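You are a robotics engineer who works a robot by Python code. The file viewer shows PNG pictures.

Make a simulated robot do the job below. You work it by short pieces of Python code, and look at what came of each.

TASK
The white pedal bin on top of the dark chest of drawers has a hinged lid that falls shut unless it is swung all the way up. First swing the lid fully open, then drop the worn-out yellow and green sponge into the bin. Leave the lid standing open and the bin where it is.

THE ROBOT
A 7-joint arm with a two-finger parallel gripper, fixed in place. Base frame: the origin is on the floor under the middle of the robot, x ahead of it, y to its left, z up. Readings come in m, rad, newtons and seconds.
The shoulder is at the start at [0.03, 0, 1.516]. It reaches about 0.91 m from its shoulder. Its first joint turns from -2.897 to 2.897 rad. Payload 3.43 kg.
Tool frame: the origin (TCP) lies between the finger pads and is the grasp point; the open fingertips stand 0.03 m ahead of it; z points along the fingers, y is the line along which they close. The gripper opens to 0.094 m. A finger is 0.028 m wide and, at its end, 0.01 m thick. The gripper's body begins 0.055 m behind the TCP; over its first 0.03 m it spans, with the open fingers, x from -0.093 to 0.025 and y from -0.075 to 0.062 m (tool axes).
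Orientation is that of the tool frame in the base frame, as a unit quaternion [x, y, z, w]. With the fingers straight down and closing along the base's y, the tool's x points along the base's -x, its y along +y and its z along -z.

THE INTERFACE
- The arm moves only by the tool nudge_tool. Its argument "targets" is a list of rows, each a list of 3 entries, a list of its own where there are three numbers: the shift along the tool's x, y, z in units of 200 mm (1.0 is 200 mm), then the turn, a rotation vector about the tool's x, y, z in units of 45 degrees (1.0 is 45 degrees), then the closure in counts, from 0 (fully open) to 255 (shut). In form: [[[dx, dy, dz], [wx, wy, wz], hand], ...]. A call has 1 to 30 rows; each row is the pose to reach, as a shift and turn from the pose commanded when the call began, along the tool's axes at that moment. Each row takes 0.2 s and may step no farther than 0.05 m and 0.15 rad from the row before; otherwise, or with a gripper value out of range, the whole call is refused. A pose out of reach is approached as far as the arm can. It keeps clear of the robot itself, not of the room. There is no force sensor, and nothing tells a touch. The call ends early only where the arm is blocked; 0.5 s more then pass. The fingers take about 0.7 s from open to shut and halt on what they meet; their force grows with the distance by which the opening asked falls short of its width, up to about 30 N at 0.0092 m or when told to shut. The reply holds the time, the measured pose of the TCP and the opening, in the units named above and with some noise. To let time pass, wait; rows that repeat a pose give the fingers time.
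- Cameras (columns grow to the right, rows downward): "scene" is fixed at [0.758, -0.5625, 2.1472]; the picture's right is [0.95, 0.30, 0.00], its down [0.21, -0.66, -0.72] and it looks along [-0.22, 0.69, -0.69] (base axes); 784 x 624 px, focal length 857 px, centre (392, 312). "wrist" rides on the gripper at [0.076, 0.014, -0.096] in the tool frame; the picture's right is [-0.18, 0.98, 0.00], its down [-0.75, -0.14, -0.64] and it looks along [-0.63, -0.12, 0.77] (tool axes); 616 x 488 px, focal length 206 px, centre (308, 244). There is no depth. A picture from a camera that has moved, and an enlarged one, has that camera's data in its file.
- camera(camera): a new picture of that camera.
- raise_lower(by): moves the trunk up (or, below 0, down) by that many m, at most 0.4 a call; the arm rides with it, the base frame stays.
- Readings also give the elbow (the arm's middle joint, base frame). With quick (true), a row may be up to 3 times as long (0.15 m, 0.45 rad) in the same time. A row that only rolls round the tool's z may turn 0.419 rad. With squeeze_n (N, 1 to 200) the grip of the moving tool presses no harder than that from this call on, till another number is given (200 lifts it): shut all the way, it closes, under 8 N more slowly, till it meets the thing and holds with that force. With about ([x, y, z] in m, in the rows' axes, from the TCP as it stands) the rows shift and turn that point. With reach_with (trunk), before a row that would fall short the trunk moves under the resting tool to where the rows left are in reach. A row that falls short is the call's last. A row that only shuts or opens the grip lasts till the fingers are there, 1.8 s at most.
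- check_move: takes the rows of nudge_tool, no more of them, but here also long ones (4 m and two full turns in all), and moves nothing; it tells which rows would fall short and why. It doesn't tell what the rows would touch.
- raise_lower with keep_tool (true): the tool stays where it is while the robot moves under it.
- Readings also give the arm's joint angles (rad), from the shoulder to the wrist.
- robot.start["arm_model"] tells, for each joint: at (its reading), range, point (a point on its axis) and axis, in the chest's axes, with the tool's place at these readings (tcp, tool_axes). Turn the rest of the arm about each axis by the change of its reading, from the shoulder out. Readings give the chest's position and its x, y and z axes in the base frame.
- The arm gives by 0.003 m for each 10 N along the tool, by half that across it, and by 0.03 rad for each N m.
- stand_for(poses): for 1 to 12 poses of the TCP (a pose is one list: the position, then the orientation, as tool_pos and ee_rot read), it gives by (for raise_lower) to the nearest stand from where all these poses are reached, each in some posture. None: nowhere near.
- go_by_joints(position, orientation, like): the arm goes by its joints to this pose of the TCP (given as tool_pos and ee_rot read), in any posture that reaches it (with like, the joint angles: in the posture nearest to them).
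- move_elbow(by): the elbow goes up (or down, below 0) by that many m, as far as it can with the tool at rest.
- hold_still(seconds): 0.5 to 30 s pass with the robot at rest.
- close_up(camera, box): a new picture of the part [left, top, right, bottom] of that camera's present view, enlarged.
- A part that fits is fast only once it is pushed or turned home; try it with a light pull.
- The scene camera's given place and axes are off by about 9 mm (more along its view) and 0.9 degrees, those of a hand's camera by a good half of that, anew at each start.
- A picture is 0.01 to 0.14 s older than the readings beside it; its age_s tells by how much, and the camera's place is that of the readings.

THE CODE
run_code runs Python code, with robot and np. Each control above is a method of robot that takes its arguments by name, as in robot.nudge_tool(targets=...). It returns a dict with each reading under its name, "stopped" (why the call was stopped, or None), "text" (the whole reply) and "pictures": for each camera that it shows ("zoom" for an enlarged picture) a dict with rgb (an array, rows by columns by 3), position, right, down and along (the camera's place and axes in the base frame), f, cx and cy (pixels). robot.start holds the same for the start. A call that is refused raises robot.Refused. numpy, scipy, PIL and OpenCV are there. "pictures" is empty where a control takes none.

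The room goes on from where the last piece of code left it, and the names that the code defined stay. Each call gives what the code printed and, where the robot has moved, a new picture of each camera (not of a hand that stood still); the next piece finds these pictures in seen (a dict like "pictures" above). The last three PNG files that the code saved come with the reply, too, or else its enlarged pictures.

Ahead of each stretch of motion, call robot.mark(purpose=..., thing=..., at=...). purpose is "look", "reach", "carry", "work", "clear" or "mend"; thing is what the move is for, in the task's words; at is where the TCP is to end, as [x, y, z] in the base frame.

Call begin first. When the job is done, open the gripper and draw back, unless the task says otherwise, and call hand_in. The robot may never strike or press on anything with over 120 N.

Request:
begin()

```text
The code runs in /workdir/runs/start0.
time: 0.0
tool_pos: [0.3317, 0.2415, 1.6004]
ee_rot: [0.0, 1.0, 0.0, 0.0]
grip_width: 0.0939
joint angles: [-0.67, 0.051, 0.003, 1.845, 0.0, 1.246, 0.674]
elbow: [0.0751, 0.0368, 1.8745]
trunk travel left (down, up): [-0.525, 0.065]
chest position: [0.0011, -0.0006, 1.5142]
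chest axes: [[1.0, -0.0002, -0.0001], [0.0002, 1.0, -0.0001], [0.0001, 0.0001, 1.0]]
at 0 s; pictures: scene, wrist
```

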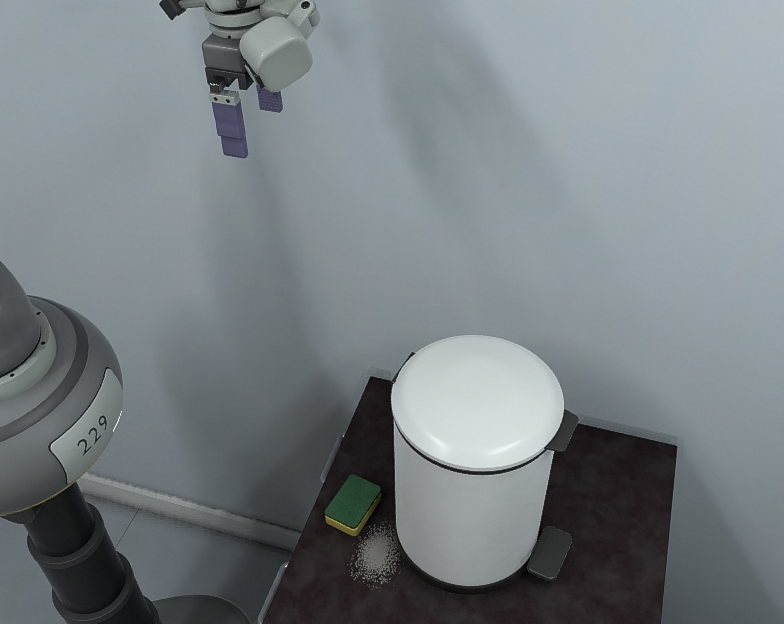

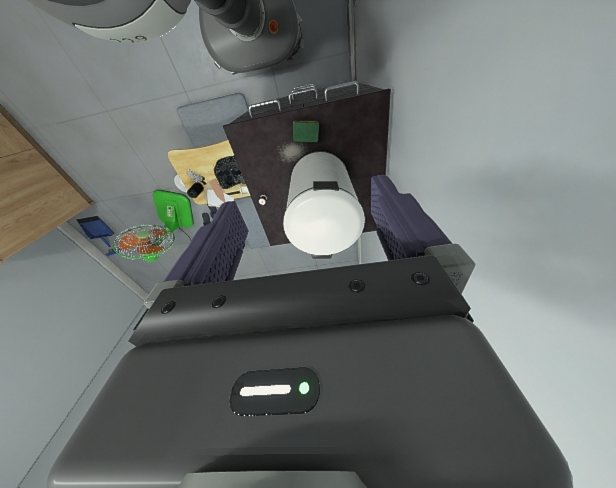

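```python
import numpy as np, json
print(robot.start.keys())
for k,v in robot.start.items():
    if k!='pictures': print(k, v)
for c,p in robot.start['pictures'].items():
    print(c,{k:v for k,v in p.items() if k!='rgb'})
r=robot.close_up(camera='scene', box=[300,300,620,620])
print({k:v for k,v in r['pictures']['zoom'].items() if k!='rgb'})
Z1=r['pictures']['zoom']
r=robot.close_up(camera='wrist', box=[210,70,410,270])
Z2=r['pictures']['zoom']
print({k:v for k,v in r['pictures']['zoom'].items() if k!='rgb'})
```

```text
dict_keys(['stopped', 'text', 'time', 'tool_pos', 'ee_rot', 'grip_width', 'joint angles', 'elbow', 'trunk travel left (down, up)', 'chest position', 'chest axes', 'pictures', 'arm_model'])
stopped None
text time: 0.0
tool_pos: [0.3317, 0.2415, 1.6004]
ee_rot: [0.0, 1.0, 0.0, 0.0]
grip_width: 0.0939
joint angles: [-0.67, 0.051, 0.003, 1.845, 0.0, 1.246, 0.674]
elbow: [0.0751, 0.0368, 1.8745]
trunk travel left (down, up): [-0.525, 0.065]
chest position: [0.0011, -0.0006, 1.5142]
chest axes: [[1.0, -0.0002, -0.0001], [0.0002, 1.0, -0.0001], [0.0001, 0.0001, 1.0]]
time 0.0
tool_pos [0.3317, 0.2415, 1.6004]
ee_rot [0.0, 1.0, 0.0, 0.0]
grip_width 0.0939
joint angles [-0.67, 0.051, 0.003, 1.845, 0.0, 1.246, 0.674]
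elbow [0.0751, 0.0368, 1.8745]
trunk travel left (down, up) [-0.525, 0.065]
chest position [0.0011, -0.0006, 1.5142]
chest axes [[1.0, -0.0002, -0.0001], [0.0002, 1.0, -0.0001], [0.0001, 0.0001, 1.0]]
arm_model {'at': [-0.67038, 0.04992, 0.00332, 1.84499, -0.00017, 1.24651, 0.67405], 'range': [[-2.86234, 2.86234], [-1.46608, 2.05949], [-2.56563, 2.56563], [0.03491, 2.56563], [-2.86234, 2.86234], [-2.00713, 2.00713], [-3.00197, 3.00197]], 'point': [[0.0298, -0.0001, -0.1654], [0.0298, -0.0001, 0.0002], [0.0341, 0.0033, 0.1093], [0.0733, 0.0345, 0.3619], [0.1623, 0.1056, 0.3633], [0.3315, 0.2407, 0.2905], [0.3315, 0.2407, 0.2205]], 'axis': [[0.0001, 0.0001, -1.0], [-0.6213, 0.7835, 0.0], [0.039, 0.031, 0.9988], [-0.624, 0.7814, 0.0002], [0.7407, 0.5915, -0.3184], [-0.6241, 0.7814, -0.0001], [0.0002, 0.0001, -1.0]], 'slides': [False, False, False, False, False, False, False], 'tcp': [0.3316, 0.2408, 0.0855], 'tool_axes': [[-1.0, 0.0002, -0.0002], [0.0002, 1.0, 0.0001], [0.0002, 0.0001, -1.0]]}
scene {'position': array([ 0.758 , -0.5625,  2.1472]), 'right': array([0.9524, 0.3048, 0.    ]), 'down': array([ 0.2111, -0.6597, -0.7213]), 'along': array([-0.2198,  0.687 , -0.6926]), 'f': 857.2, 'cx': 392.0, 'cy': 312.0, 'age_s': 0.129}
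wrist {'position': array([0.256 , 0.2568, 1.6942]), 'right': array([ 0.1851,  0.9827, -0.0012]), 'down': array([ 0.7533, -0.1411,  0.6424]), 'along': array([ 0.6311, -0.1198, -0.7663]), 'f': 206.4, 'cx': 308.0, 'cy': 244.0, 'age_s': 0.122}
{'position': array([ 0.758 , -0.5625,  2.1472]), 'right': array([0.9524, 0.3048, 0.    ]), 'down': array([ 0.2111, -0.6597, -0.7213]), 'along': array([-0.2198,  0.687 , -0.6926]), 'f': 1671.6, 'cx': 259.4, 'cy': 23.4, 'age_s': 0.129}
{'position': array([0.256 , 0.2568, 1.6942]), 'right': array([ 0.1851,  0.9827, -0.0012]), 'down': array([ 0.7533, -0.1411,  0.6424]), 'along': array([ 0.6311, -0.1198, -0.7663]), 'f': 503.5, 'cx': 303.1, 'cy': 424.6, 'age_s': 0.122}
at 0 s; pictures: 002_zoom.png, 003_zoom.png
```

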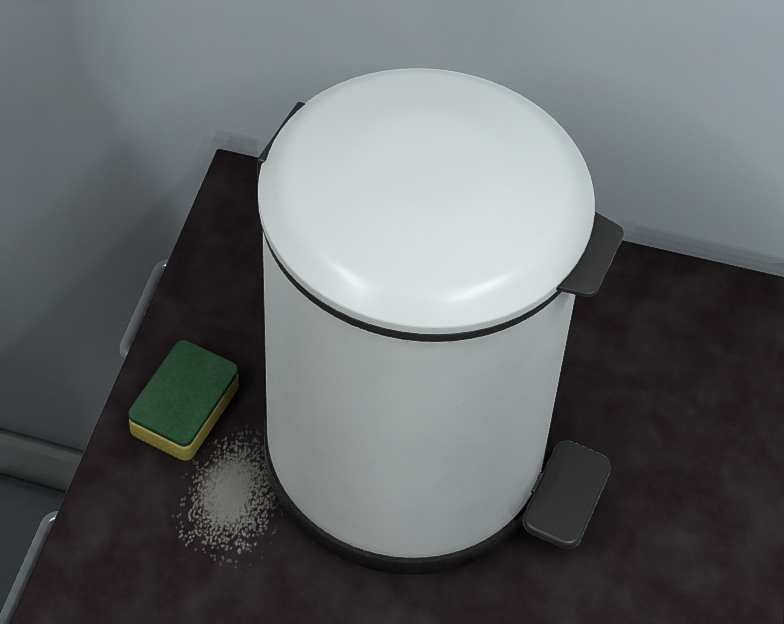

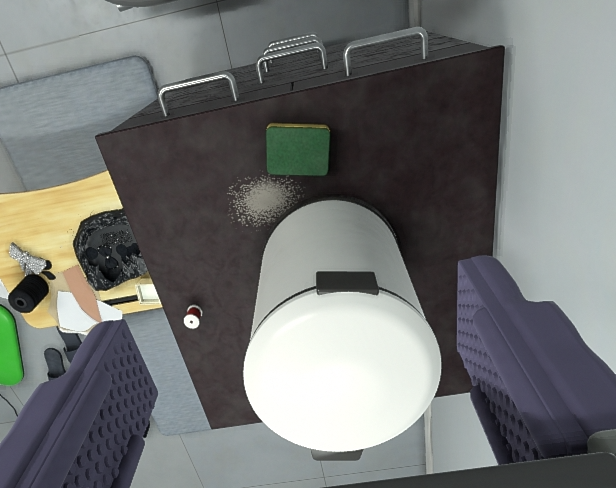

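```python
from PIL import Image
def zoom(cam,box):
    r=robot.close_up(camera=cam, box=box)
    return r['pictures']['zoom']
Za=zoom('scene',[370,325,500,428])
Zb=zoom('scene',[490,380,620,483])
Zc=zoom('scene',[300,450,430,553])
```

```text
at 0 s; pictures: 004_zoom.png, 005_zoom.png, 006_zoom.png
```

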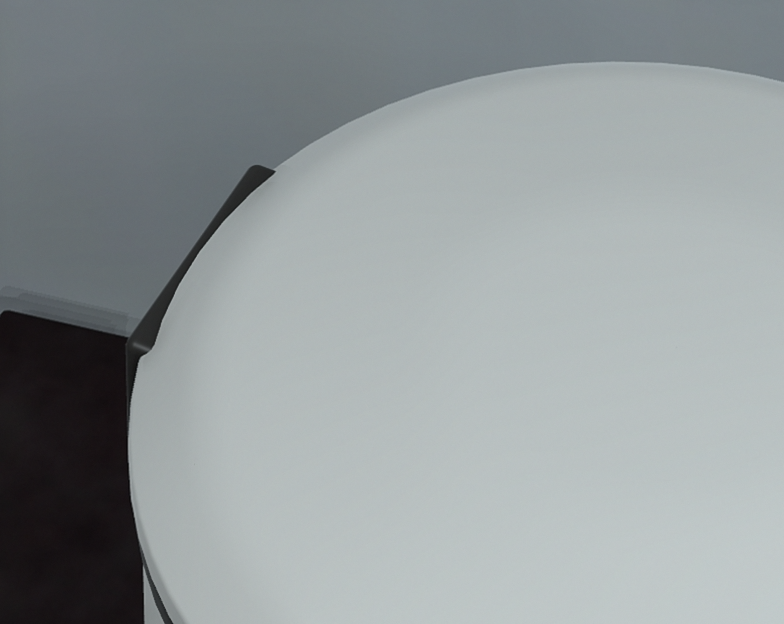

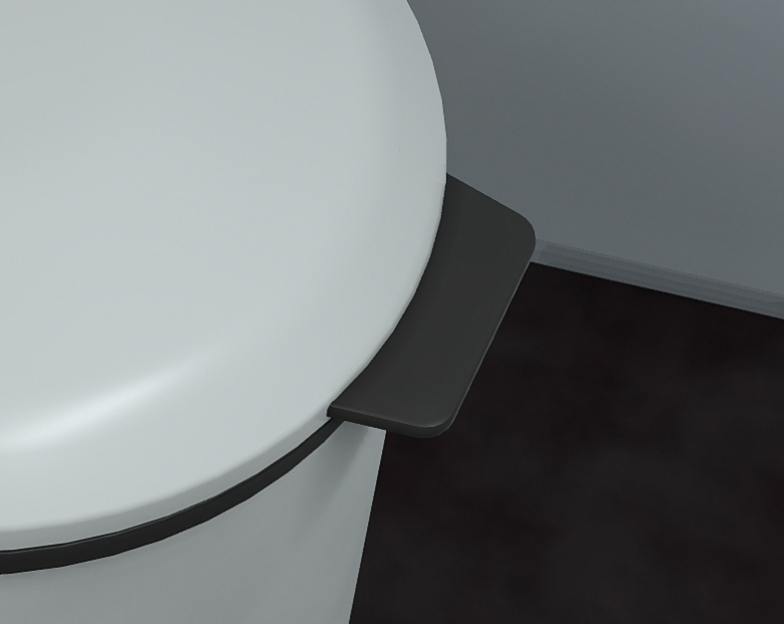

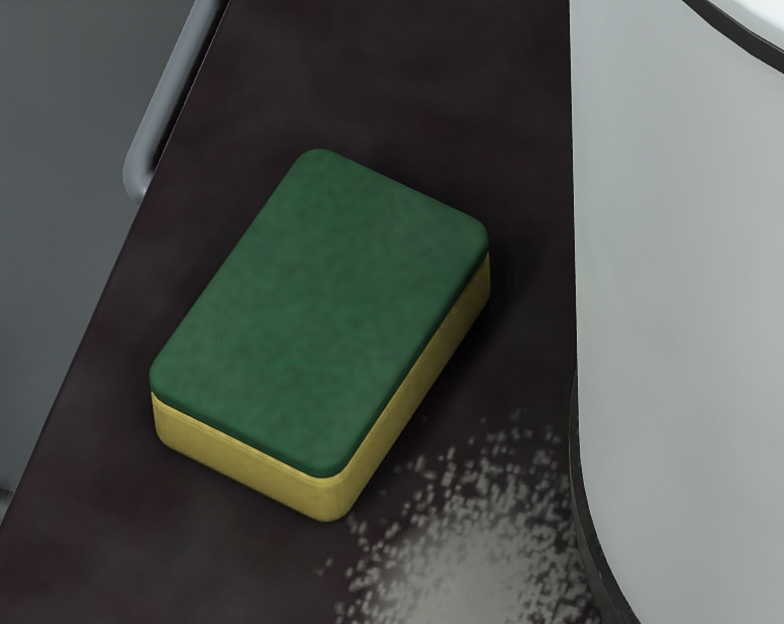

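```python
Wa=zoom('wrist',[275,170,385,270])
Wb=zoom('wrist',[270,100,350,170])
for z in (Za,Zb,Zc,Wa,Wb): print(z['f'],z['cx'],z['cy'],z['rgb'].shape)
```

```text
5169.7 132.7 -77.0 (624, 784, 3)
5169.7 -591.0 -408.7 (624, 784, 3)
5169.7 554.8 -830.8 (624, 784, 3)
1007.0 200.6 361.1 (488, 616, 3)
1438.6 294.1 1003.9 (488, 616, 3)
at 0 s; pictures: 007_zoom.png, 008_zoom.png
```

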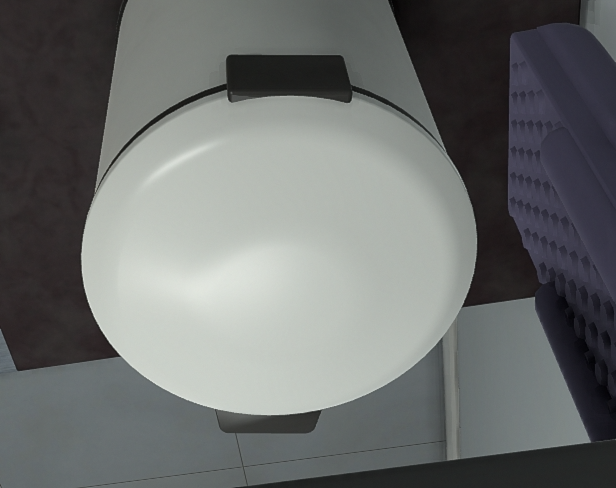

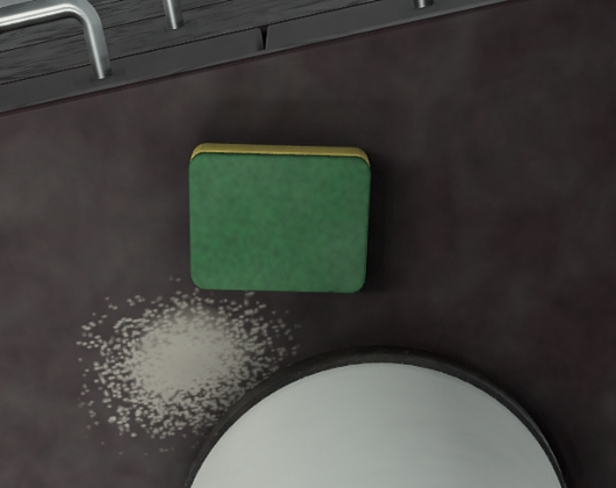

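```python
np.set_printoptions(precision=4,suppress=True)
def ray(p,u,v):
    d=np.array(p['along'])+(u-p['cx'])/p['f']*np.array(p['right'])+(v-p['cy'])/p['f']*np.array(p['down'])
    return np.array(p['position'],float),d/np.linalg.norm(d)
def tri(*obs):
    A=np.zeros((3,3));b=np.zeros(3);R=[]
    for p,u,v in obs:
        o,d=ray(p,u,v);M=np.eye(3)-np.outer(d,d);A+=M;b+=M@o;R.append((o,M))
    x=np.linalg.solve(A,b)
    return x,[round(float(np.linalg.norm(M@(x-o))),4) for o,M in R]
def proj(p,x):
    d=np.asarray(x)-p['position'];z=d@p['along']
    return np.array([p['cx']+p['f']*(d@p['right'])/z,p['cy']+p['f']*(d@p['down'])/z])
def onz(p,u,v,z):
    o,d=ray(p,u,v);return o+d*(z-o[2])/d[2]
print('sponge')
print(tri((Zc,312,140),(Wb,373,155)))
print(tri((Zc,497,230),(Wb,366,294)))
print(tri((Zc,329,478),(Wb,191,290)))
print(tri((Zc,141,383),(Wb,188,152)))
print('hinge')
print(tri((Za,253,163),(Wa,353,90)))
print(tri((Za,128,345),(Wa,227,91)))
print('tab')
print(tri((Zb,541,228),(Wa,314,434)))
print(tri((Zb,444,431),(Wa,219,433)))
print('chest corner')
print(tri((Z1,218,150),(Z2,504,46)))
```

```text
sponge
(array([0.4049, 0.2746, 0.8746]), [0.0096, 0.0096])
(array([0.4674, 0.2614, 0.8737]), [0.0094, 0.0094])
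(array([0.4482, 0.1703, 0.8721]), [0.0086, 0.0086])
(array([0.3863, 0.1835, 0.8722]), [0.0087, 0.0087])
hinge
(array([0.5063, 0.2982, 1.1955]), [0.0092, 0.0092])
(array([0.4945, 0.232 , 1.1949]), [0.0087, 0.0087])
tab
(array([0.7687, 0.2508, 1.186 ]), [0.0128, 0.0128])
(array([0.7559, 0.185 , 1.1859]), [0.0132, 0.0132])
chest corner
(array([0.3574, 0.5181, 0.8545]), [0.0105, 0.0105])
at 0 s; pictures: none, as the robot has not moved
```

```python
Zg=zoom('scene',[140,0,350,167])
Wl=zoom('wrist',[150,180,290,320])
Wr=zoom('wrist',[350,160,490,300])
from scipy.spatial.transform import Rotation as Rot
p0=np.array(robot.start['tool_pos']);R0=Rot.from_quat(robot.start['ee_rot']).as_matrix()
for sy in (-1,1):
  for yy in (0.047,0.057):
    for sx in (-1,1):
        x=p0+R0@np.array([sx*.014,sy*yy,.03])
        print(sx,sy,yy,proj(Zg,x),proj(Wl if sy<0 else Wr,x))
```

```text
-1 -1 0.047 [427.7603 625.0133] [413.4469 208.7649]
1 -1 0.047 [346.8951 609.6696] [361.8841  99.5765]
-1 -1 0.057 [414.5249 642.36  ] [370.8123 215.2099]
1 -1 0.057 [333.1901 626.8061] [314.3951 107.7391]
-1 1 0.047 [543.9019 472.794 ] [150.9226 212.7702]
1 1 0.047 [467.2067 459.2337] [153.9609  85.1949]
-1 1 0.057 [555.4413 457.6702] [201.0864 205.1869]
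1 1 0.057 [479.1651 444.281 ] [211.0346  75.3848]
at 0 s; pictures: 009_zoom.png, 010_zoom.png, 011_zoom.png
```

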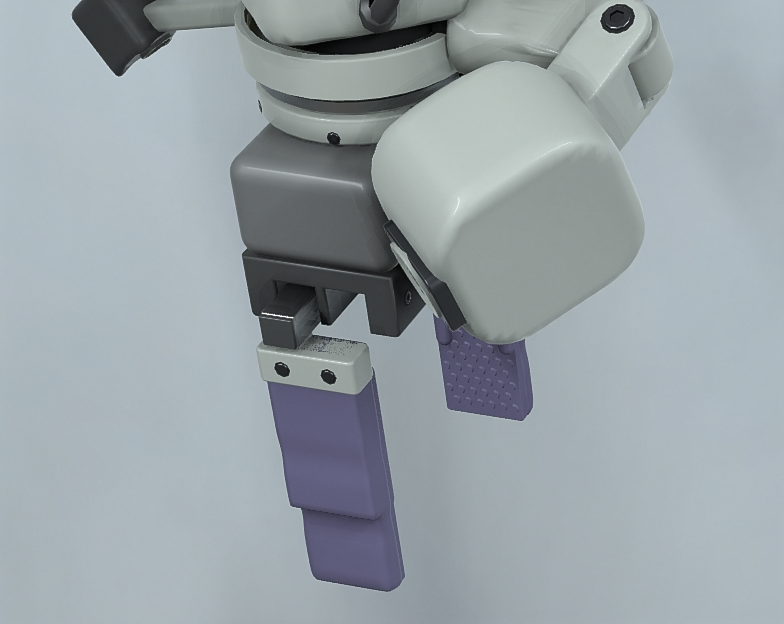

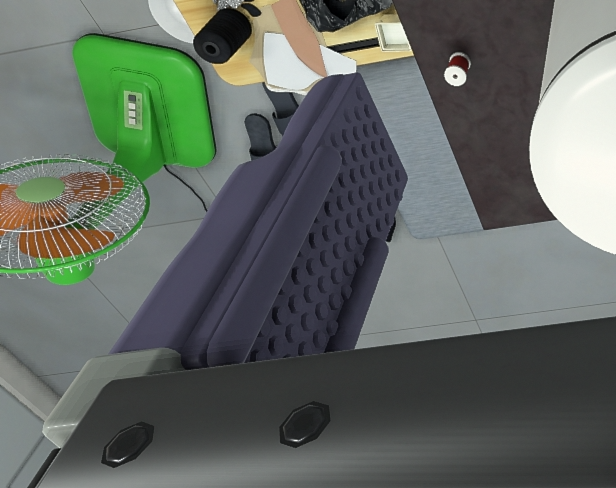

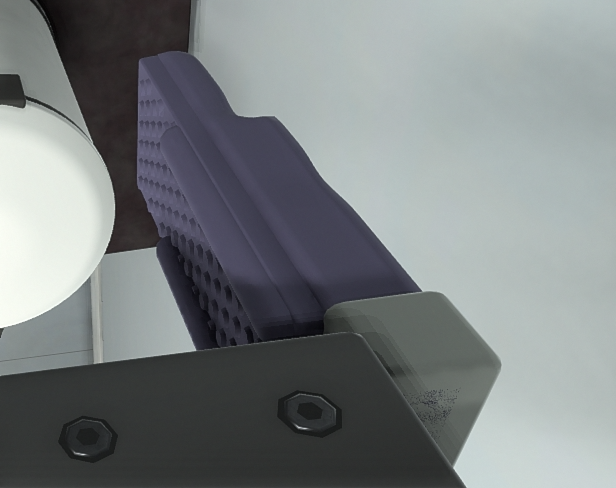

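```python
from scipy.optimize import least_squares
def camR(p): return np.column_stack([p['right'],p['down'],p['along']])
def corr(p,c):
    R=camR(p);q=dict(p)
    q['position']=np.array(p['position'])+R@c[:3]
    R2=R@Rot.from_rotvec(c[3:]).as_matrix()
    q['right'],q['down'],q['along']=R2.T
    return q
def kind(p): return 0 if np.linalg.norm(np.array(p['position'])-[0.758,-0.5625,2.1472])<1e-3 else 1
T=lambda x:p0+R0@np.array(x)
KN=[(Zg,T([-.014,.047,.03]),523,420,3),(Zg,T([.014,.047,.03]),447,408,3),(Zg,T([-.014,-.047,.03]),405,576,3),(Zg,T([.014,-.057,.03]),313,579,3),
    (Wl,T([.014,-.047,.03]),357,73,4),(Wl,T([-.014,-.047,.03]),408,180,4),(Wr,T([.014,.047,.03]),139,58,4),(Wr,T([-.014,.047,.03]),138,186,4)]
OB={'s1':[(Zc,312,140),(Wb,373,155)],'s2':[(Zc,497,230),(Wb,366,294)],'s3':[(Zc,329,478),(Wb,191,290)],'s4':[(Zc,141,383),(Wb,188,152)],
 'h1':[(Za,253,163),(Wa,353,90)],'h2':[(Za,128,345),(Wa,227,91)],'t1':[(Zb,541,228),(Wa,314,434)],'t2':[(Zb,444,431),(Wa,219,433)],'c1':[(Z1,218,150),(Z2,504,46)]}
def BA():
    names=list(OB)
    x0=np.concatenate([np.zeros(12)]+[tri(*OB[n])[0] for n in names])
    def res(x):
        C=[x[:6],x[6:12]];r=[]
        r+=list(x[:3]/[.005,.005,.008])+list(x[3:6]/.009)+list(x[6:9]/[.003,.003,.004])+list(x[9:12]/.005)
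        for p,X,u,v,s in KN: r+=list((proj(corr(p,C[kind(p)]),X)-[u,v])/s)
        for i,n in enumerate(names):
            X=x[12+3*i:15+3*i]
            for p,u,v in OB[n]:
                d=np.linalg.norm(X-p['position']);s=p['f']*0.001/d
                r+=list((proj(corr(p,C[kind(p)]),X)-[u,v])/s)
        return np.array(r)
    s=least_squares(res,x0)
    cov=np.linalg.inv(s.jac.T@s.jac);sd=np.sqrt(np.diag(cov))
    print('cost',s.cost,'scene',s.x[:6],'wrist',s.x[6:12])
    P={}
    for i,n in enumerate(names):
        P[n]=s.x[12+3*i:15+3*i];print(n,P[n],sd[12+3*i:15+3*i])
    return [s.x[:6],s.x[6:12]],P
CC,P=BA()
cc=lambda p:corr(p,CC[kind(p)])
```

```text
cost 9.68582476005464 scene [ 0.003   0.0024  0.0053 -0.0141 -0.0006  0.014 ] wrist [ 0.0013  0.005  -0.0028 -0.0063  0.004   0.0004]
s1 [0.4114 0.2731 0.8453] [0.003  0.0033 0.0079]
s2 [0.4755 0.2588 0.8468] [0.0031 0.0033 0.0078]
s3 [0.4555 0.1651 0.8483] [0.0031 0.003  0.0075]
s4 [0.3921 0.179  0.8465] [0.003  0.003  0.0076]
h1 [0.5165 0.2967 1.1768] [0.0021 0.0022 0.004 ]
h2 [0.5041 0.2283 1.1779] [0.0021 0.002  0.0038]
t1 [0.7805 0.2456 1.1742] [0.0036 0.0027 0.0044]
t2 [0.7672 0.1786 1.1752] [0.0035 0.0026 0.0044]
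c1 [0.3626 0.5293 0.8111] [0.0031 0.0058 0.0101]
at 0 s; pictures: none, as the robot has not moved
```

```python
import cv2
def circ_fit(pts):
    pts=np.array(pts)[:,:2];A=np.c_[2*pts,np.ones(len(pts))];s=np.linalg.lstsq(A,(pts**2).sum(1),rcond=None)[0]
    r=np.sqrt(s[2]+s[0]**2+s[1]**2);return s[:2],r,np.linalg.norm(pts-s[:2],axis=1)-r
# lid lower edge (white/black border), scene
for z in (1.168,1.172):
    print(z,circ_fit([onz(cc(Z1),u,v,z) for u,v in [(266,232),(290,273),(330,310),(380,329),(430,335),(480,328),(520,315),(556,292)]]))
print('wrist sil',circ_fit([onz(cc(Wa),u,v,1.176) for u,v in [(81,258),(100,330),(160,385),(270,415),(370,392),(440,340),(477,250)]]))
for z in (0.81,0.815,0.82):
    print('base',z,circ_fit([onz(cc(Z1),u,v,z) for u,v in [(268,475),(290,520),(340,559),(410,574),(470,562),(515,535)]]+[onz(cc(Wb),u,v,z) for u,v in [(188,470),(260,380),(380,347),(480,378),(560,465)]]))
for n,(p,u,v) in {'tab in near':(Zb,331,405),'tab in far':(Zb,447,174)}.items(): print(n,onz(cc(p),u,v,1.175))
for u,v in [(504,46),(96,136),(212,429)]: print('chest',onz(cc(Z2),u,v,0.815))
print('chest',onz(cc(robot.start['pictures']['scene']),677,446,0.815))
print('spool',onz(cc(Z2),193,311,0.815))
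# sponge thickness
for z in (0.815,0.82):print(onz(cc(Zc),330,521,z))
print(onz(cc(Zc),327,468,0.847))
```

```text
1.168 (array([0.6318, 0.2352]), np.float64(0.12168441924478846), array([-0.0003, -0.0008,  0.0017,  0.0005, -0.0003, -0.0017, -0.0004,
        0.0013]))
1.172 (array([0.6324, 0.2319]), np.float64(0.12118457045603659), array([-0.0003, -0.0008,  0.0017,  0.0005, -0.0003, -0.0017, -0.0004,
        0.0013]))
wrist sil (array([0.6312, 0.2394]), np.float64(0.12461770894511068), array([-0.    ,  0.0006, -0.0011,  0.0006, -0.0002,  0.0002, -0.0002]))
base 0.81 (array([0.6333, 0.2402]), np.float64(0.12260036744463632), array([ 0.0015,  0.0011, -0.0007, -0.0025, -0.002 ,  0.0022,  0.0022,
        0.0008, -0.0023, -0.0032,  0.0027]))
base 0.815 (array([0.6336, 0.2395]), np.float64(0.1237569615305751), array([ 0.0008,  0.0012, -0.0001, -0.0019, -0.0018,  0.0017,  0.001 ,
        0.0009, -0.0016, -0.0026,  0.0022]))
base 0.82 (array([0.6339, 0.2388]), np.float64(0.12493616142092429), array([ 0.0002,  0.0013,  0.0005, -0.0012, -0.0016,  0.0013, -0.0001,
        0.0009, -0.001 , -0.0021,  0.0017]))
tab in near [0.7419 0.1795 1.175 ]
tab in far [0.7565 0.2544 1.175 ]
chest [0.3619 0.528  0.815 ]
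chest [ 0.3612 -0.0858  0.815 ]
chest [ 0.9712 -0.088   0.815 ]
chest [0.9738 0.5289 0.815 ]
spool [ 0.6745 -0.0343  0.815 ]
[0.4519 0.17   0.815 ]
[0.4531 0.1673 0.82  ]
[0.453  0.1682 0.847 ]
at 0 s; pictures: none, as the robot has not moved
```

```python
from scipy.spatial.transform import Slerp
AM=robot.start['arm_model']
def fk(q,chest):
    R=np.eye(3);t=np.zeros(3);pts=[]
    for i in range(7):
        a=np.array(AM['axis'][i]);p=np.array(AM['point'][i]);Ri=Rot.from_rotvec(a/np.linalg.norm(a)*(q[i]-AM['at'][i])).as_matrix()
        pts.append(R@p+t+chest)
        t=R@(p-Ri@p)+t;R=R@Ri
    return R@np.array(AM['tcp'])+t+chest,R@np.array(AM['tool_axes']).T,np.array(pts)
yaw=np.radians(-10.8);BC=np.array([0.634,0.239,0]);EZ=np.array([0,0,1.])
U=np.array([np.cos(yaw),np.sin(yaw),0]);V=np.cross(EZ,U)
B=lambda u,v,z:BC+u*U+v*V+z*EZ
toB=lambda x:np.array([(x-BC)@U,(x-BC)@V,x[2]])
rv=lambda a,deg:Rot.from_rotvec(np.array(a)*np.radians(deg)).as_matrix()
def hookR(delta,pitch):
    R=np.column_stack([-U,EZ,V]);R=rv(EZ,-delta)@R
    return R@rv([1,0,0],pitch)
Rh=hookR(7,6);print(Rh)
GAP=0.06
ZT=1.169 # underside of tab
pad=B(0.138,-0.035,ZT-0.008)
ph=pad+Rh@np.array([0,GAP/2,0])
HG=B(-0.124,0,1.170)
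def swing(p,R,deg):
    Q=rv(-V,deg);return HG+Q@(p-HG),Q@R
q=lambda R:list(Rot.from_matrix(R).as_quat())
ppre=ph-Rh[:,2]*0.085
print(ph,ppre)
poses=[list(ppre)+q(Rh)]+[list(swing(ph,Rh,a)[0])+q(swing(ph,Rh,a)[1]) for a in (0,30,60,90,110)]
print(robot.stand_for(poses=poses)['text'])
CMD=[p0.copy(),R0.copy()]
def rows_of(path):
    p,R=CMD
    return [[list(map(float,R.T@(pp-p)/0.2)),list(map(float,Rot.from_matrix(R.T@RR).as_rotvec()/(np.pi/4))),float(h)] for pp,RR,h in path]
print(robot.check_move(targets=rows_of([(ppre+[0,0,.38],Rh,0),(ph+[0,0,.38],Rh,0)]+[(swing(ph,Rh,a)[0]+[0,0,.38],swing(ph,Rh,a)[1],0) for a in (15,30,45,60,75,90,110)]))['text'])
# torso extent
o,d=ray(cc(robot.start['pictures']['scene']),122,405)
for z in (1.2,1.25,1.3,1.35):print(o+d*(z-o[2])/d[2])
```

```text
[[-0.9521  0.032   0.304 ]
 [ 0.3057  0.0995  0.9469]
 [ 0.      0.9945 -0.1045]]
[0.764  0.1817 1.1908] [0.7381 0.1013 1.1997]
by: None
every row is in reach
[0.1582 0.0603 1.2   ]
[0.1901 0.0274 1.25  ]
[ 0.2221 -0.0055  1.3   ]
[ 0.2541 -0.0384  1.35  ]
at 0 s; pictures: scene, wrist
```

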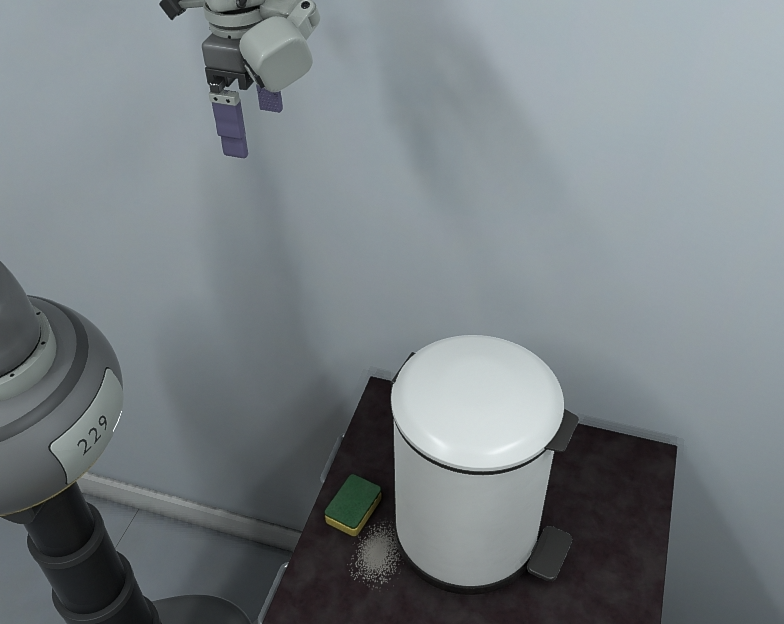

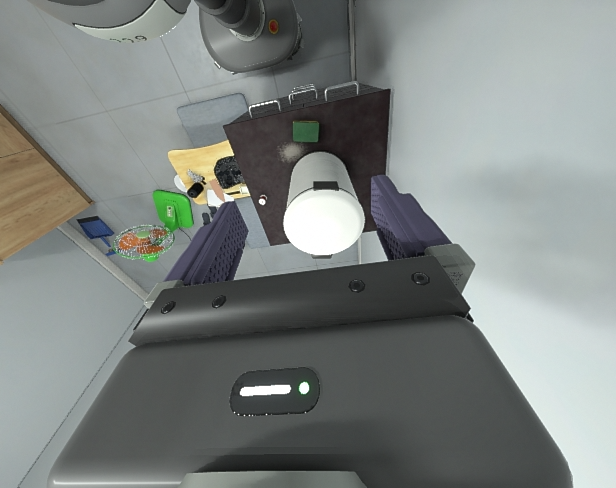

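```python
for i,ps in enumerate(poses): print(i,robot.stand_for(poses=[ps])['text'])
RG=np.array(AM['range'])
def ik(p,R,q0,chest):
    def f(qq):
        a,b,_=fk(qq,chest)
        return np.r_[(a-p)*100,Rot.from_matrix(b@R.T).as_rotvec()*20,(qq-q0)*0.05]
    s=least_squares(f,np.clip(q0,RG[:,0]+1e-3,RG[:,1]-1e-3),bounds=(RG[:,0],RG[:,1]))
    return s.x,np.linalg.norm(s.fun[:6])
def lerp(a,b,t):
    return a[0]+(b[0]-a[0])*t, a[1]@Rot.from_rotvec(Rot.from_matrix(a[1].T@b[1]).as_rotvec()*t).as_matrix()
ch=np.array(robot.start['chest position'])-[0,0,.38]
qq=np.array(AM['at'])
for t in np.linspace(0,1,11):
    p,R=lerp((p0-[0,0,.38],R0),(ppre,Rh),t);qq,e=ik(p,R,qq,ch)
print(qq,e,fk(qq,ch)[2][3])
for a in range(0,111,10):
    p,R=swing(ph,Rh,a);qq,e=ik(p,R,qq,ch);pts=fk(qq,ch)[2];print(a,qq,round(e,3),pts[3],np.linalg.norm(pts[5]-pts[1]).round(3))
```

```text
0 by: -0.3
1 by: None
2 by: -0.2
3 by: 0.0
4 by: 0.0
5 by: 0.0
[ 0.1847  0.9855  0.0964  0.9487  1.4593  1.3381 -0.3461] 8.906120032820676e-05 [ 0.3501 -0.0567  1.3044]
0 [ 0.0562  1.0792  0.1044  0.788   1.4676  1.2235 -0.2741] 0.0 [ 0.3691 -0.0159  1.2733] 0.675
10 [ 0.06    0.9957  0.1147  0.8338  1.4797  1.2072 -0.4152] 0.0 [ 0.3563 -0.016   1.3011] 0.671
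20 [ 0.0663  0.896   0.1294  0.9153  1.5     1.19   -0.5777] 0.0 [ 0.338  -0.0163  1.3328] 0.661
30 [ 0.075   0.7858  0.1468  1.0217  1.5289  1.1746 -0.7565] 0.0 [ 0.3142 -0.0165  1.3655] 0.647
40 [ 0.0851  0.6697  0.165   1.144   1.5666  1.1638 -0.9474] 0.0 [ 0.2855 -0.0163  1.3968] 0.629
50 [ 0.0951  0.551   0.1819  1.2764  1.6125  1.1602 -1.1471] 0.0 [ 0.2525 -0.0151  1.4252] 0.607
60 [ 0.1032  0.4319  0.1957  1.4151  1.6645  1.1655 -1.3533] 0.0 [ 0.2165 -0.0127  1.4496] 0.581
70 [ 0.1076  0.3147  0.2058  1.5575  1.7195  1.18   -1.5644] 0.0 [ 0.1784 -0.009   1.4692] 0.551
80 [ 0.1072  0.2015  0.2132  1.7017  1.7742  1.2026 -1.7798] 0.0 [ 0.1399 -0.0045  1.4837] 0.518
90 [ 0.1023  0.0951  0.2199  1.8463  1.8261  1.2314 -1.9999] 0.0 [0.1024 0.0001 1.4933] 0.483
100 [ 0.0938 -0.0012  0.2284  1.9898  1.8739  1.2643 -2.2266] 0.0 [0.0676 0.0043 1.4985] 0.445
110 [ 0.0831 -0.0832  0.2411  2.1307  1.9177  1.3004 -2.4627] 0.0 [0.0377 0.0076 1.5002] 0.405
at 0 s; pictures: scene, wrist
```

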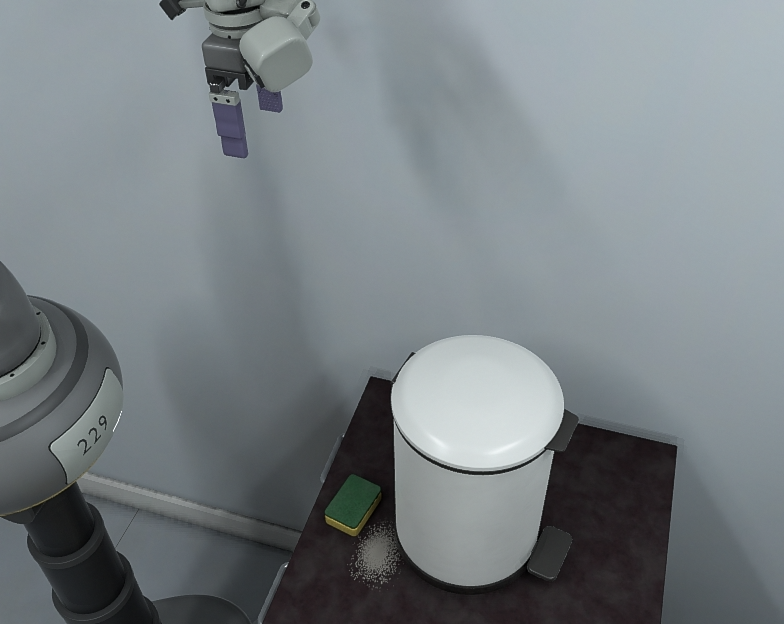

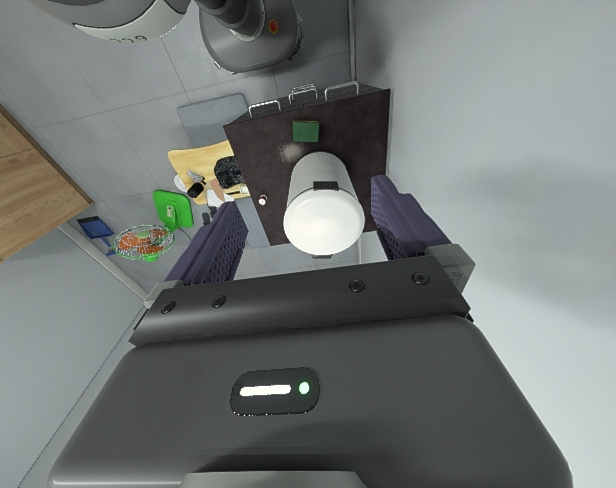

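```python
def cnt(w): return float(np.clip(255*(1-w/0.094),0,255))
HAND=[0.0]
def pose_of(r): return np.array(r['tool_pos']),Rot.from_quat(r['ee_rot']).as_matrix()
def timed(fn,vmax=0.04,wmax=0.12,ramp=3,N=400):
    """fn(s)->(p,R,h) for s in 0..1 ; returns rows with a soft start and stop"""
    ss=np.linspace(0,1,N);ps=[fn(s) for s in ss]
    d=[max(np.linalg.norm(b[0]-a[0])/vmax,Rot.from_matrix(a[1].T@b[1]).magnitude()/wmax,1e-9) for a,b in zip(ps,ps[1:])]
    L=np.r_[0,np.cumsum(d)];n=1
    while True:
        w=np.array([min(1,(i+0.7)/ramp,(n-i-0.3)/ramp) for i in range(n)])
        if w.sum()>=L[-1]:break
        n+=1
    c=np.cumsum(w)/w.sum()*L[-1]
    return [fn(float(np.interp(x,L,ss))) for x in c]
def go(path,**kw):
    r=robot.nudge_tool(targets=rows_of(path),**kw)
    CMD[0],CMD[1]=path[-1][0].copy(),path[-1][1].copy();HAND[0]=path[-1][2]
    p,R=pose_of(r)
    print(r['text']);print('rows',len(path),'err',p-CMD[0],Rot.from_matrix(R@CMD[1].T).as_rotvec())
    return r
def line(b,h=None):
    a=(CMD[0].copy(),CMD[1].copy());h0=HAND[0];h=h0 if h is None else h
    return lambda s:(*lerp(a,b,s),h0+(h-h0)*s)
Rh=hookR(8,6);ph=pad+Rh@np.array([0,GAP/2,0]);ppre=ph-Rh[:,2]*0.085
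tgt=ppre+[0,0,.38]
robot.mark(purpose='reach',thing='lid of the pedal bin',at=list(map(float,ppre)))
r=go(timed(line((tgt,Rh),cnt(GAP)),vmax=0.045,wmax=0.135))
print(r['pictures'].keys())
```

```text
time: 4.2
tool_pos: [0.7373, 0.1, 1.5795]
ee_rot: [0.122, 0.734, 0.66, 0.108]
grip_width: 0.0599
joint angles: [0.162, 0.967, 0.045, 0.988, 1.51, 1.342, -0.368]
elbow: [0.3471, -0.0508, 1.6897]
joints allow a turn about the tool's z of: [3.316, -2.618]
trunk travel left (down, up): [-0.525, 0.065]
chest position: [0.0014, -0.0007, 1.5145]
chest axes: [[1.0, 0.0, -0.0003], [0.0, 1.0, 0.0], [0.0003, 0.0, 1.0]]
rows 14 err [ 0.0005 -0.0017 -0.0002] [-0.0009  0.0029  0.001 ]
dict_keys([])
at 4 s; pictures: scene, wrist
```

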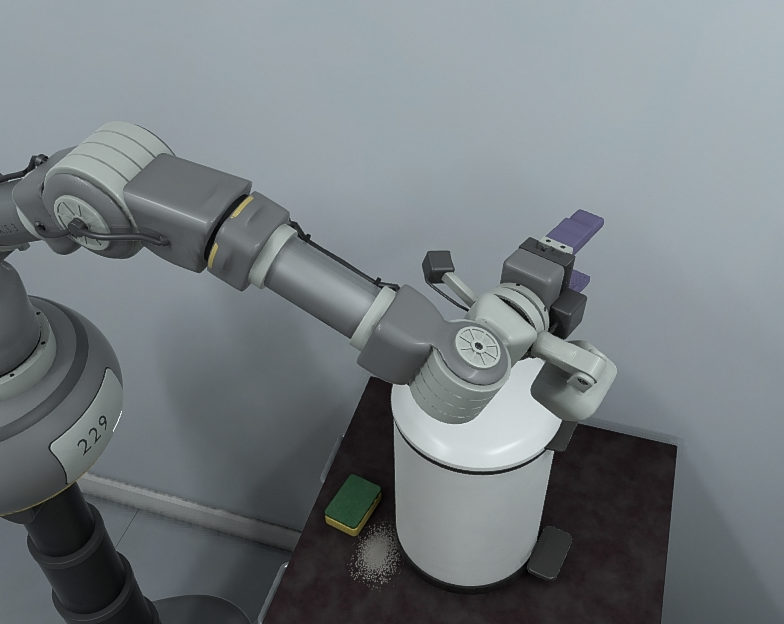

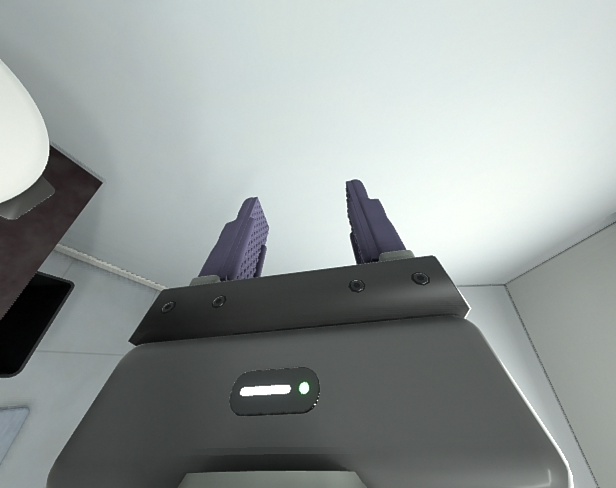

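```python
p1,R1=pose_of(r)
S1=seen['scene'];W1=seen['wrist']
Zh=zoom('scene',[410,190,630,430])
W1a=zoom('wrist',[0,130,130,233])
print(Zh['f'],Zh['rgb'].shape,W1a['f'])
for n in ('t1','t2'):print(n,proj(cc(W1a),P[n]))
print('corner',proj(cc(W1a),np.array([0.9738,0.5289,0.815])))
for x in ([.014,.04,.03],[-.014,.04,.03]): print(proj(cc(Zh),p1+R1@np.array(x)))
```

```text
2228.8 (624, 784, 3) 977.7
t1 [267.9296 290.8632]
t2 [ 53.71   435.3661]
corner [489.0022 253.7235]
[552.7048  53.7161]
[620.2031  80.5228]
at 4 s; pictures: 024_zoom.png, 025_zoom.png
```

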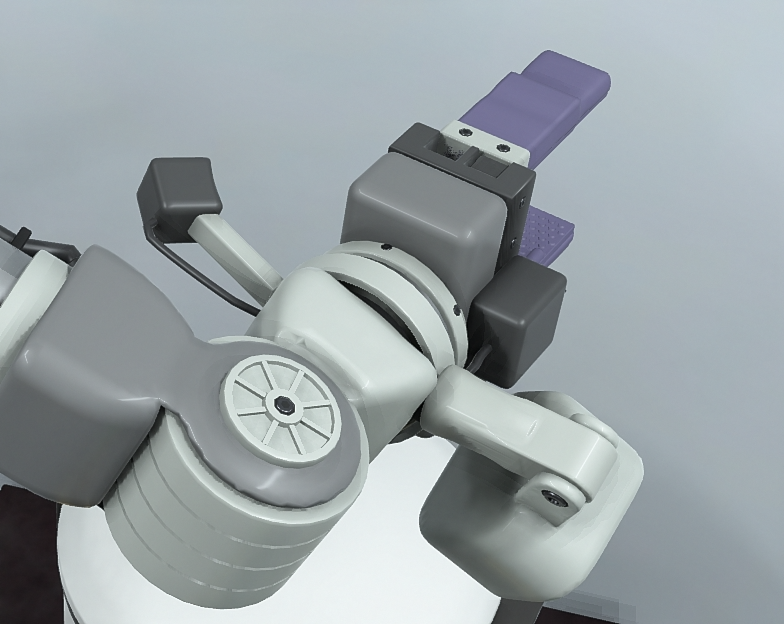

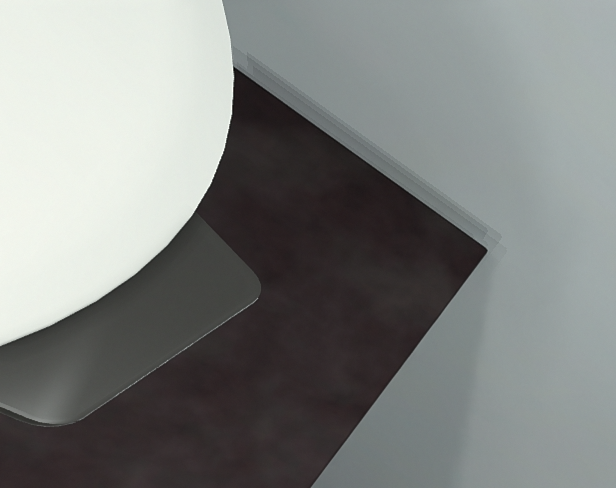

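```python
OB['t1'].append((W1a,266,290));OB['t2'].append((W1a,55,433))
OB['c2']=[(W1a,487,251),(robot.start['pictures']['scene'],677,446)]
OB['t3']=[(W1a,197,213),(Zb,447,174)]
KN+= [(Zh,p1+R1@np.array([.014,.04,.03]),545,48,3),(Zh,p1+R1@np.array([-.014,.04,.03]),613,73,3)]
CC,P=BA()
def intool(p,pp,RR):
    q_=dict(cc(p));q_['position']=RR.T@(q_['position']-pp)
    for k in('right','down','along'):q_[k]=RR.T@q_[k]
    return q_
A_=intool(Zg,p0,R0);B_=intool(Zh,p1,R1)
print('screw',tri((A_,617,18),(B_,554,497)))
print('block',tri((A_,508,203),(B_,532,495)))
print('cam',tri((A_,112,25),(B_,180,198)))
for n in P:print(n,toB(P[n]))
```

```text
cost 12.68999461185161 scene [ 0.0078  0.007   0.0012 -0.011  -0.0045  0.0151] wrist [ 0.0014  0.0054 -0.0031 -0.0046  0.0039 -0.0022]
s1 [0.4097 0.2722 0.8451] [0.0016 0.0027 0.0036]
s2 [0.474  0.258  0.8463] [0.0016 0.0026 0.0035]
s3 [0.4542 0.1642 0.8477] [0.0016 0.0025 0.0033]
s4 [0.3907 0.178  0.8462] [0.0016 0.0025 0.0034]
h1 [0.5161 0.2967 1.1756] [0.0012 0.0017 0.002 ]
h2 [0.5039 0.228  1.1766] [0.0012 0.0016 0.0019]
t1 [0.7809 0.2457 1.1718] [0.0014 0.0017 0.0019]
t2 [0.768  0.1788 1.173 ] [0.0014 0.0015 0.0019]
c1 [0.3603 0.528  0.8125] [0.0016 0.0036 0.0049]
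c2 [0.9726 0.5297 0.8127] [0.0034 0.0051 0.0071]
t3 [0.7576 0.2548 1.1735] [0.0015 0.0026 0.0037]
screw (array([-0.0844, -0.0065, -0.1426]), [0.0003, 0.0003])
block (array([-0.0646, -0.0472, -0.1037]), [0.0004, 0.0004])
cam (array([ 0.089 ,  0.0127, -0.1091]), [0.0018, 0.0018])
s1 [-0.2265 -0.0094  0.8451]
s2 [-0.1607 -0.0113  0.8463]
s3 [-0.1626 -0.1072  0.8477]
s4 [-0.2276 -0.1055  0.8462]
h1 [-0.1266  0.0345  1.1756]
h2 [-0.1258 -0.0352  1.1766]
t1 [0.143  0.0341 1.1718]
t2 [ 0.1429 -0.034   1.173 ]
c1 [-0.323   0.2326  0.8125]
c2 [0.2782 0.349  0.8127]
t3 [0.1184 0.0387 1.1735]
at 4 s; pictures: none, as the robot has not moved
```

```python
r=robot.raise_lower(by=-0.38);print(r['text'])
CMD[0]=CMD[0]+[0,0,-0.38]
p2,R2=pose_of(r);print(p2-CMD[0],toB(p2))
```

```text
time: 9.4
tool_pos: [0.7351, 0.1012, 1.2002]
ee_rot: [0.122, 0.734, 0.66, 0.108]
grip_width: 0.0599
joint angles: [0.161, 0.965, 0.038, 0.986, 1.513, 1.344, -0.365]
elbow: [0.3464, -0.0493, 1.3099]
trunk travel left (down, up): [-0.145, 0.445]
chest position: [0.0003, -0.0007, 1.1356]
chest axes: [[1.0, 0.0, -0.0004], [0.0, 1.0, 0.0], [0.0004, 0.0, 1.0]]
[-0.0017 -0.0005  0.0005] [ 0.1251 -0.1164  1.2002]
at 9 s; pictures: scene, wrist
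```

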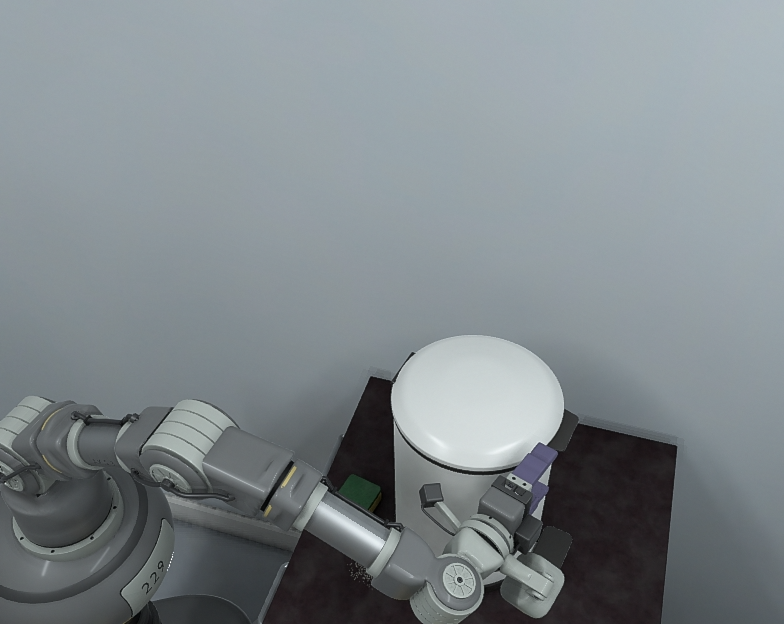

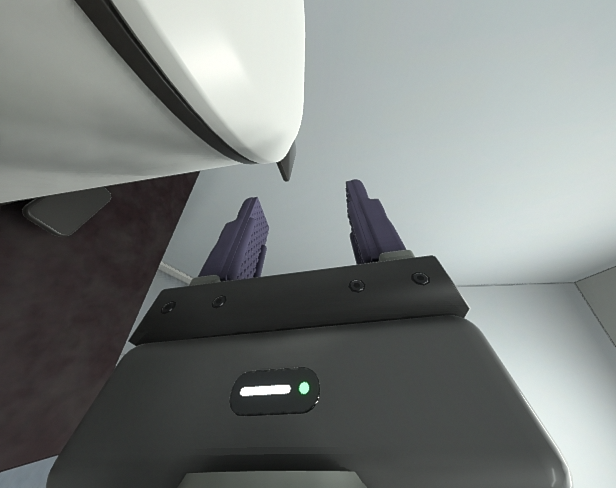

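```python
W2a=zoom('wrist',[220,110,340,205])
S2a=zoom('scene',[480,400,610,503])
def draw(p,polys,name):
    im=p['rgb'].copy()
    for pts,col in polys:
        uv=np.array([proj(cc(p),x) for x in pts]);cv2.polylines(im,[np.int32(uv*16)],False,col,1,cv2.LINE_AA,4)
    Image.fromarray(im).save(name)
def finger(p,R,w,sy): return [p+R@np.array(x) for x in ([.014,sy*w/2,-.03],[.014,sy*w/2,.03],[-.014,sy*w/2,.03],[-.014,sy*w/2,-.03])]
circ=lambda r,z:[B(r*np.cos(a),r*np.sin(a),z) for a in np.linspace(-2,0.3,60)]
tab=lambda z:[B(.115,-.036,z),B(.143,-.036,z),B(.143,.036,z),B(.115,.036,z)]
pol=[(tab(1.1725),(255,0,0)),(circ(.123,1.168),(0,200,0)),(finger(p2,R2,.06,-1),(255,255,0)),(finger(p2,R2,.06,1),(255,255,0)),(finger(ph,Rh,.06,-1),(0,255,255))]
draw(W2a,pol,'a.png');draw(S2a,pol,'b.png');Image.fromarray(W2a['rgb']).save('c.png')
```

```text
at 9 s; pictures: a.png, b.png, c.png
```

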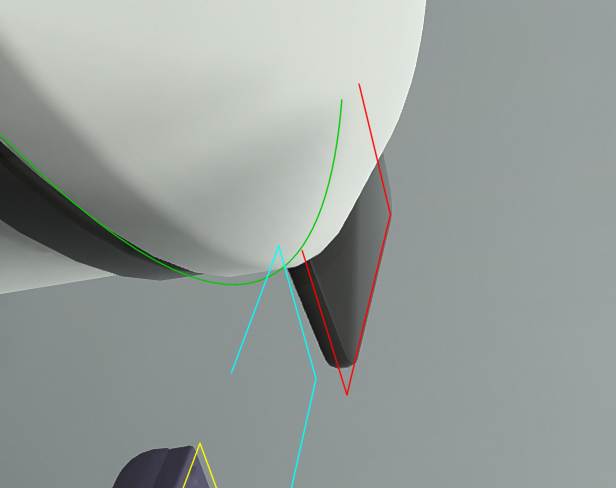

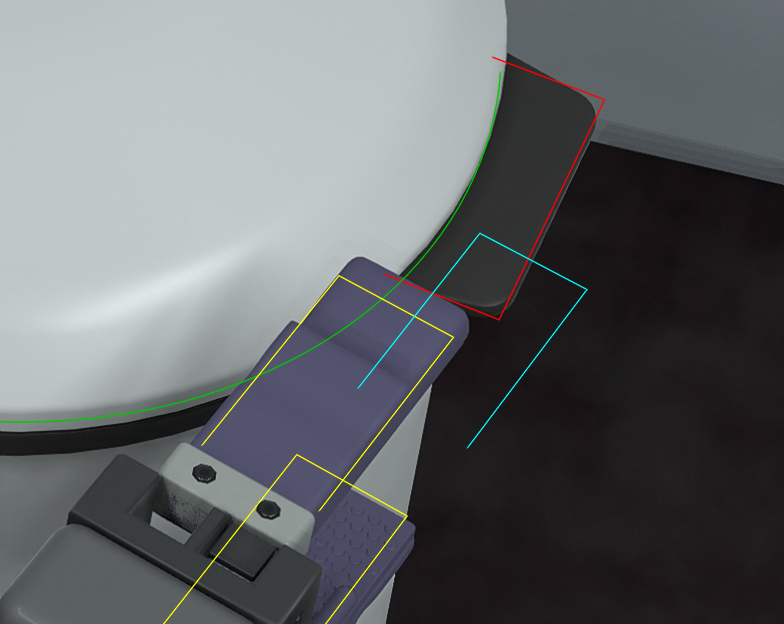

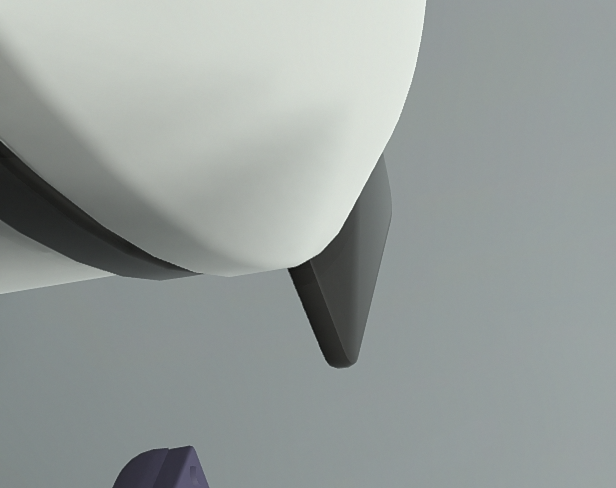

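```python
def hook(u,v,z,delta,pitch):
    R=hookR(delta,pitch);return B(u,v,z)+R@np.array([0,GAP/2,0]),R
ph,Rh=hook(0.1385,-0.032,1.160,8,6)
robot.mark(purpose='reach',thing='lid of the pedal bin',at=list(map(float,ph)))
r=go(timed(line((ph,Rh)),vmax=0.025))
p3,R3=pose_of(r);print(toB(p3))
W3a=zoom('wrist',[190,130,390,288]);S3a=zoom('scene',[480,380,610,483])
```

```text
time: 11.2
tool_pos: [0.7627, 0.1842, 1.1902]
ee_rot: [0.122, 0.734, 0.66, 0.108]
grip_width: 0.0599
joint angles: [0.04, 1.065, 0.068, 0.82, 1.511, 1.216, -0.293]
elbow: [0.367, -0.0136, 1.2789]
joints allow a turn about the tool's z of: [3.142, -2.618]
trunk travel left (down, up): [-0.145, 0.445]
chest position: [0.0003, -0.0007, 1.1355]
chest axes: [[1.0, 0.0, -0.0004], [0.0, 1.0, 0.0], [0.0004, 0.0, 1.0]]
rows 7 err [-0.0024 -0.0004  0.0004] [-0.0009  0.0029  0.001 ]
[ 0.1367 -0.0297  1.1902]
at 11 s; pictures: scene, wrist, 031_zoom.png, 032_zoom.png
```

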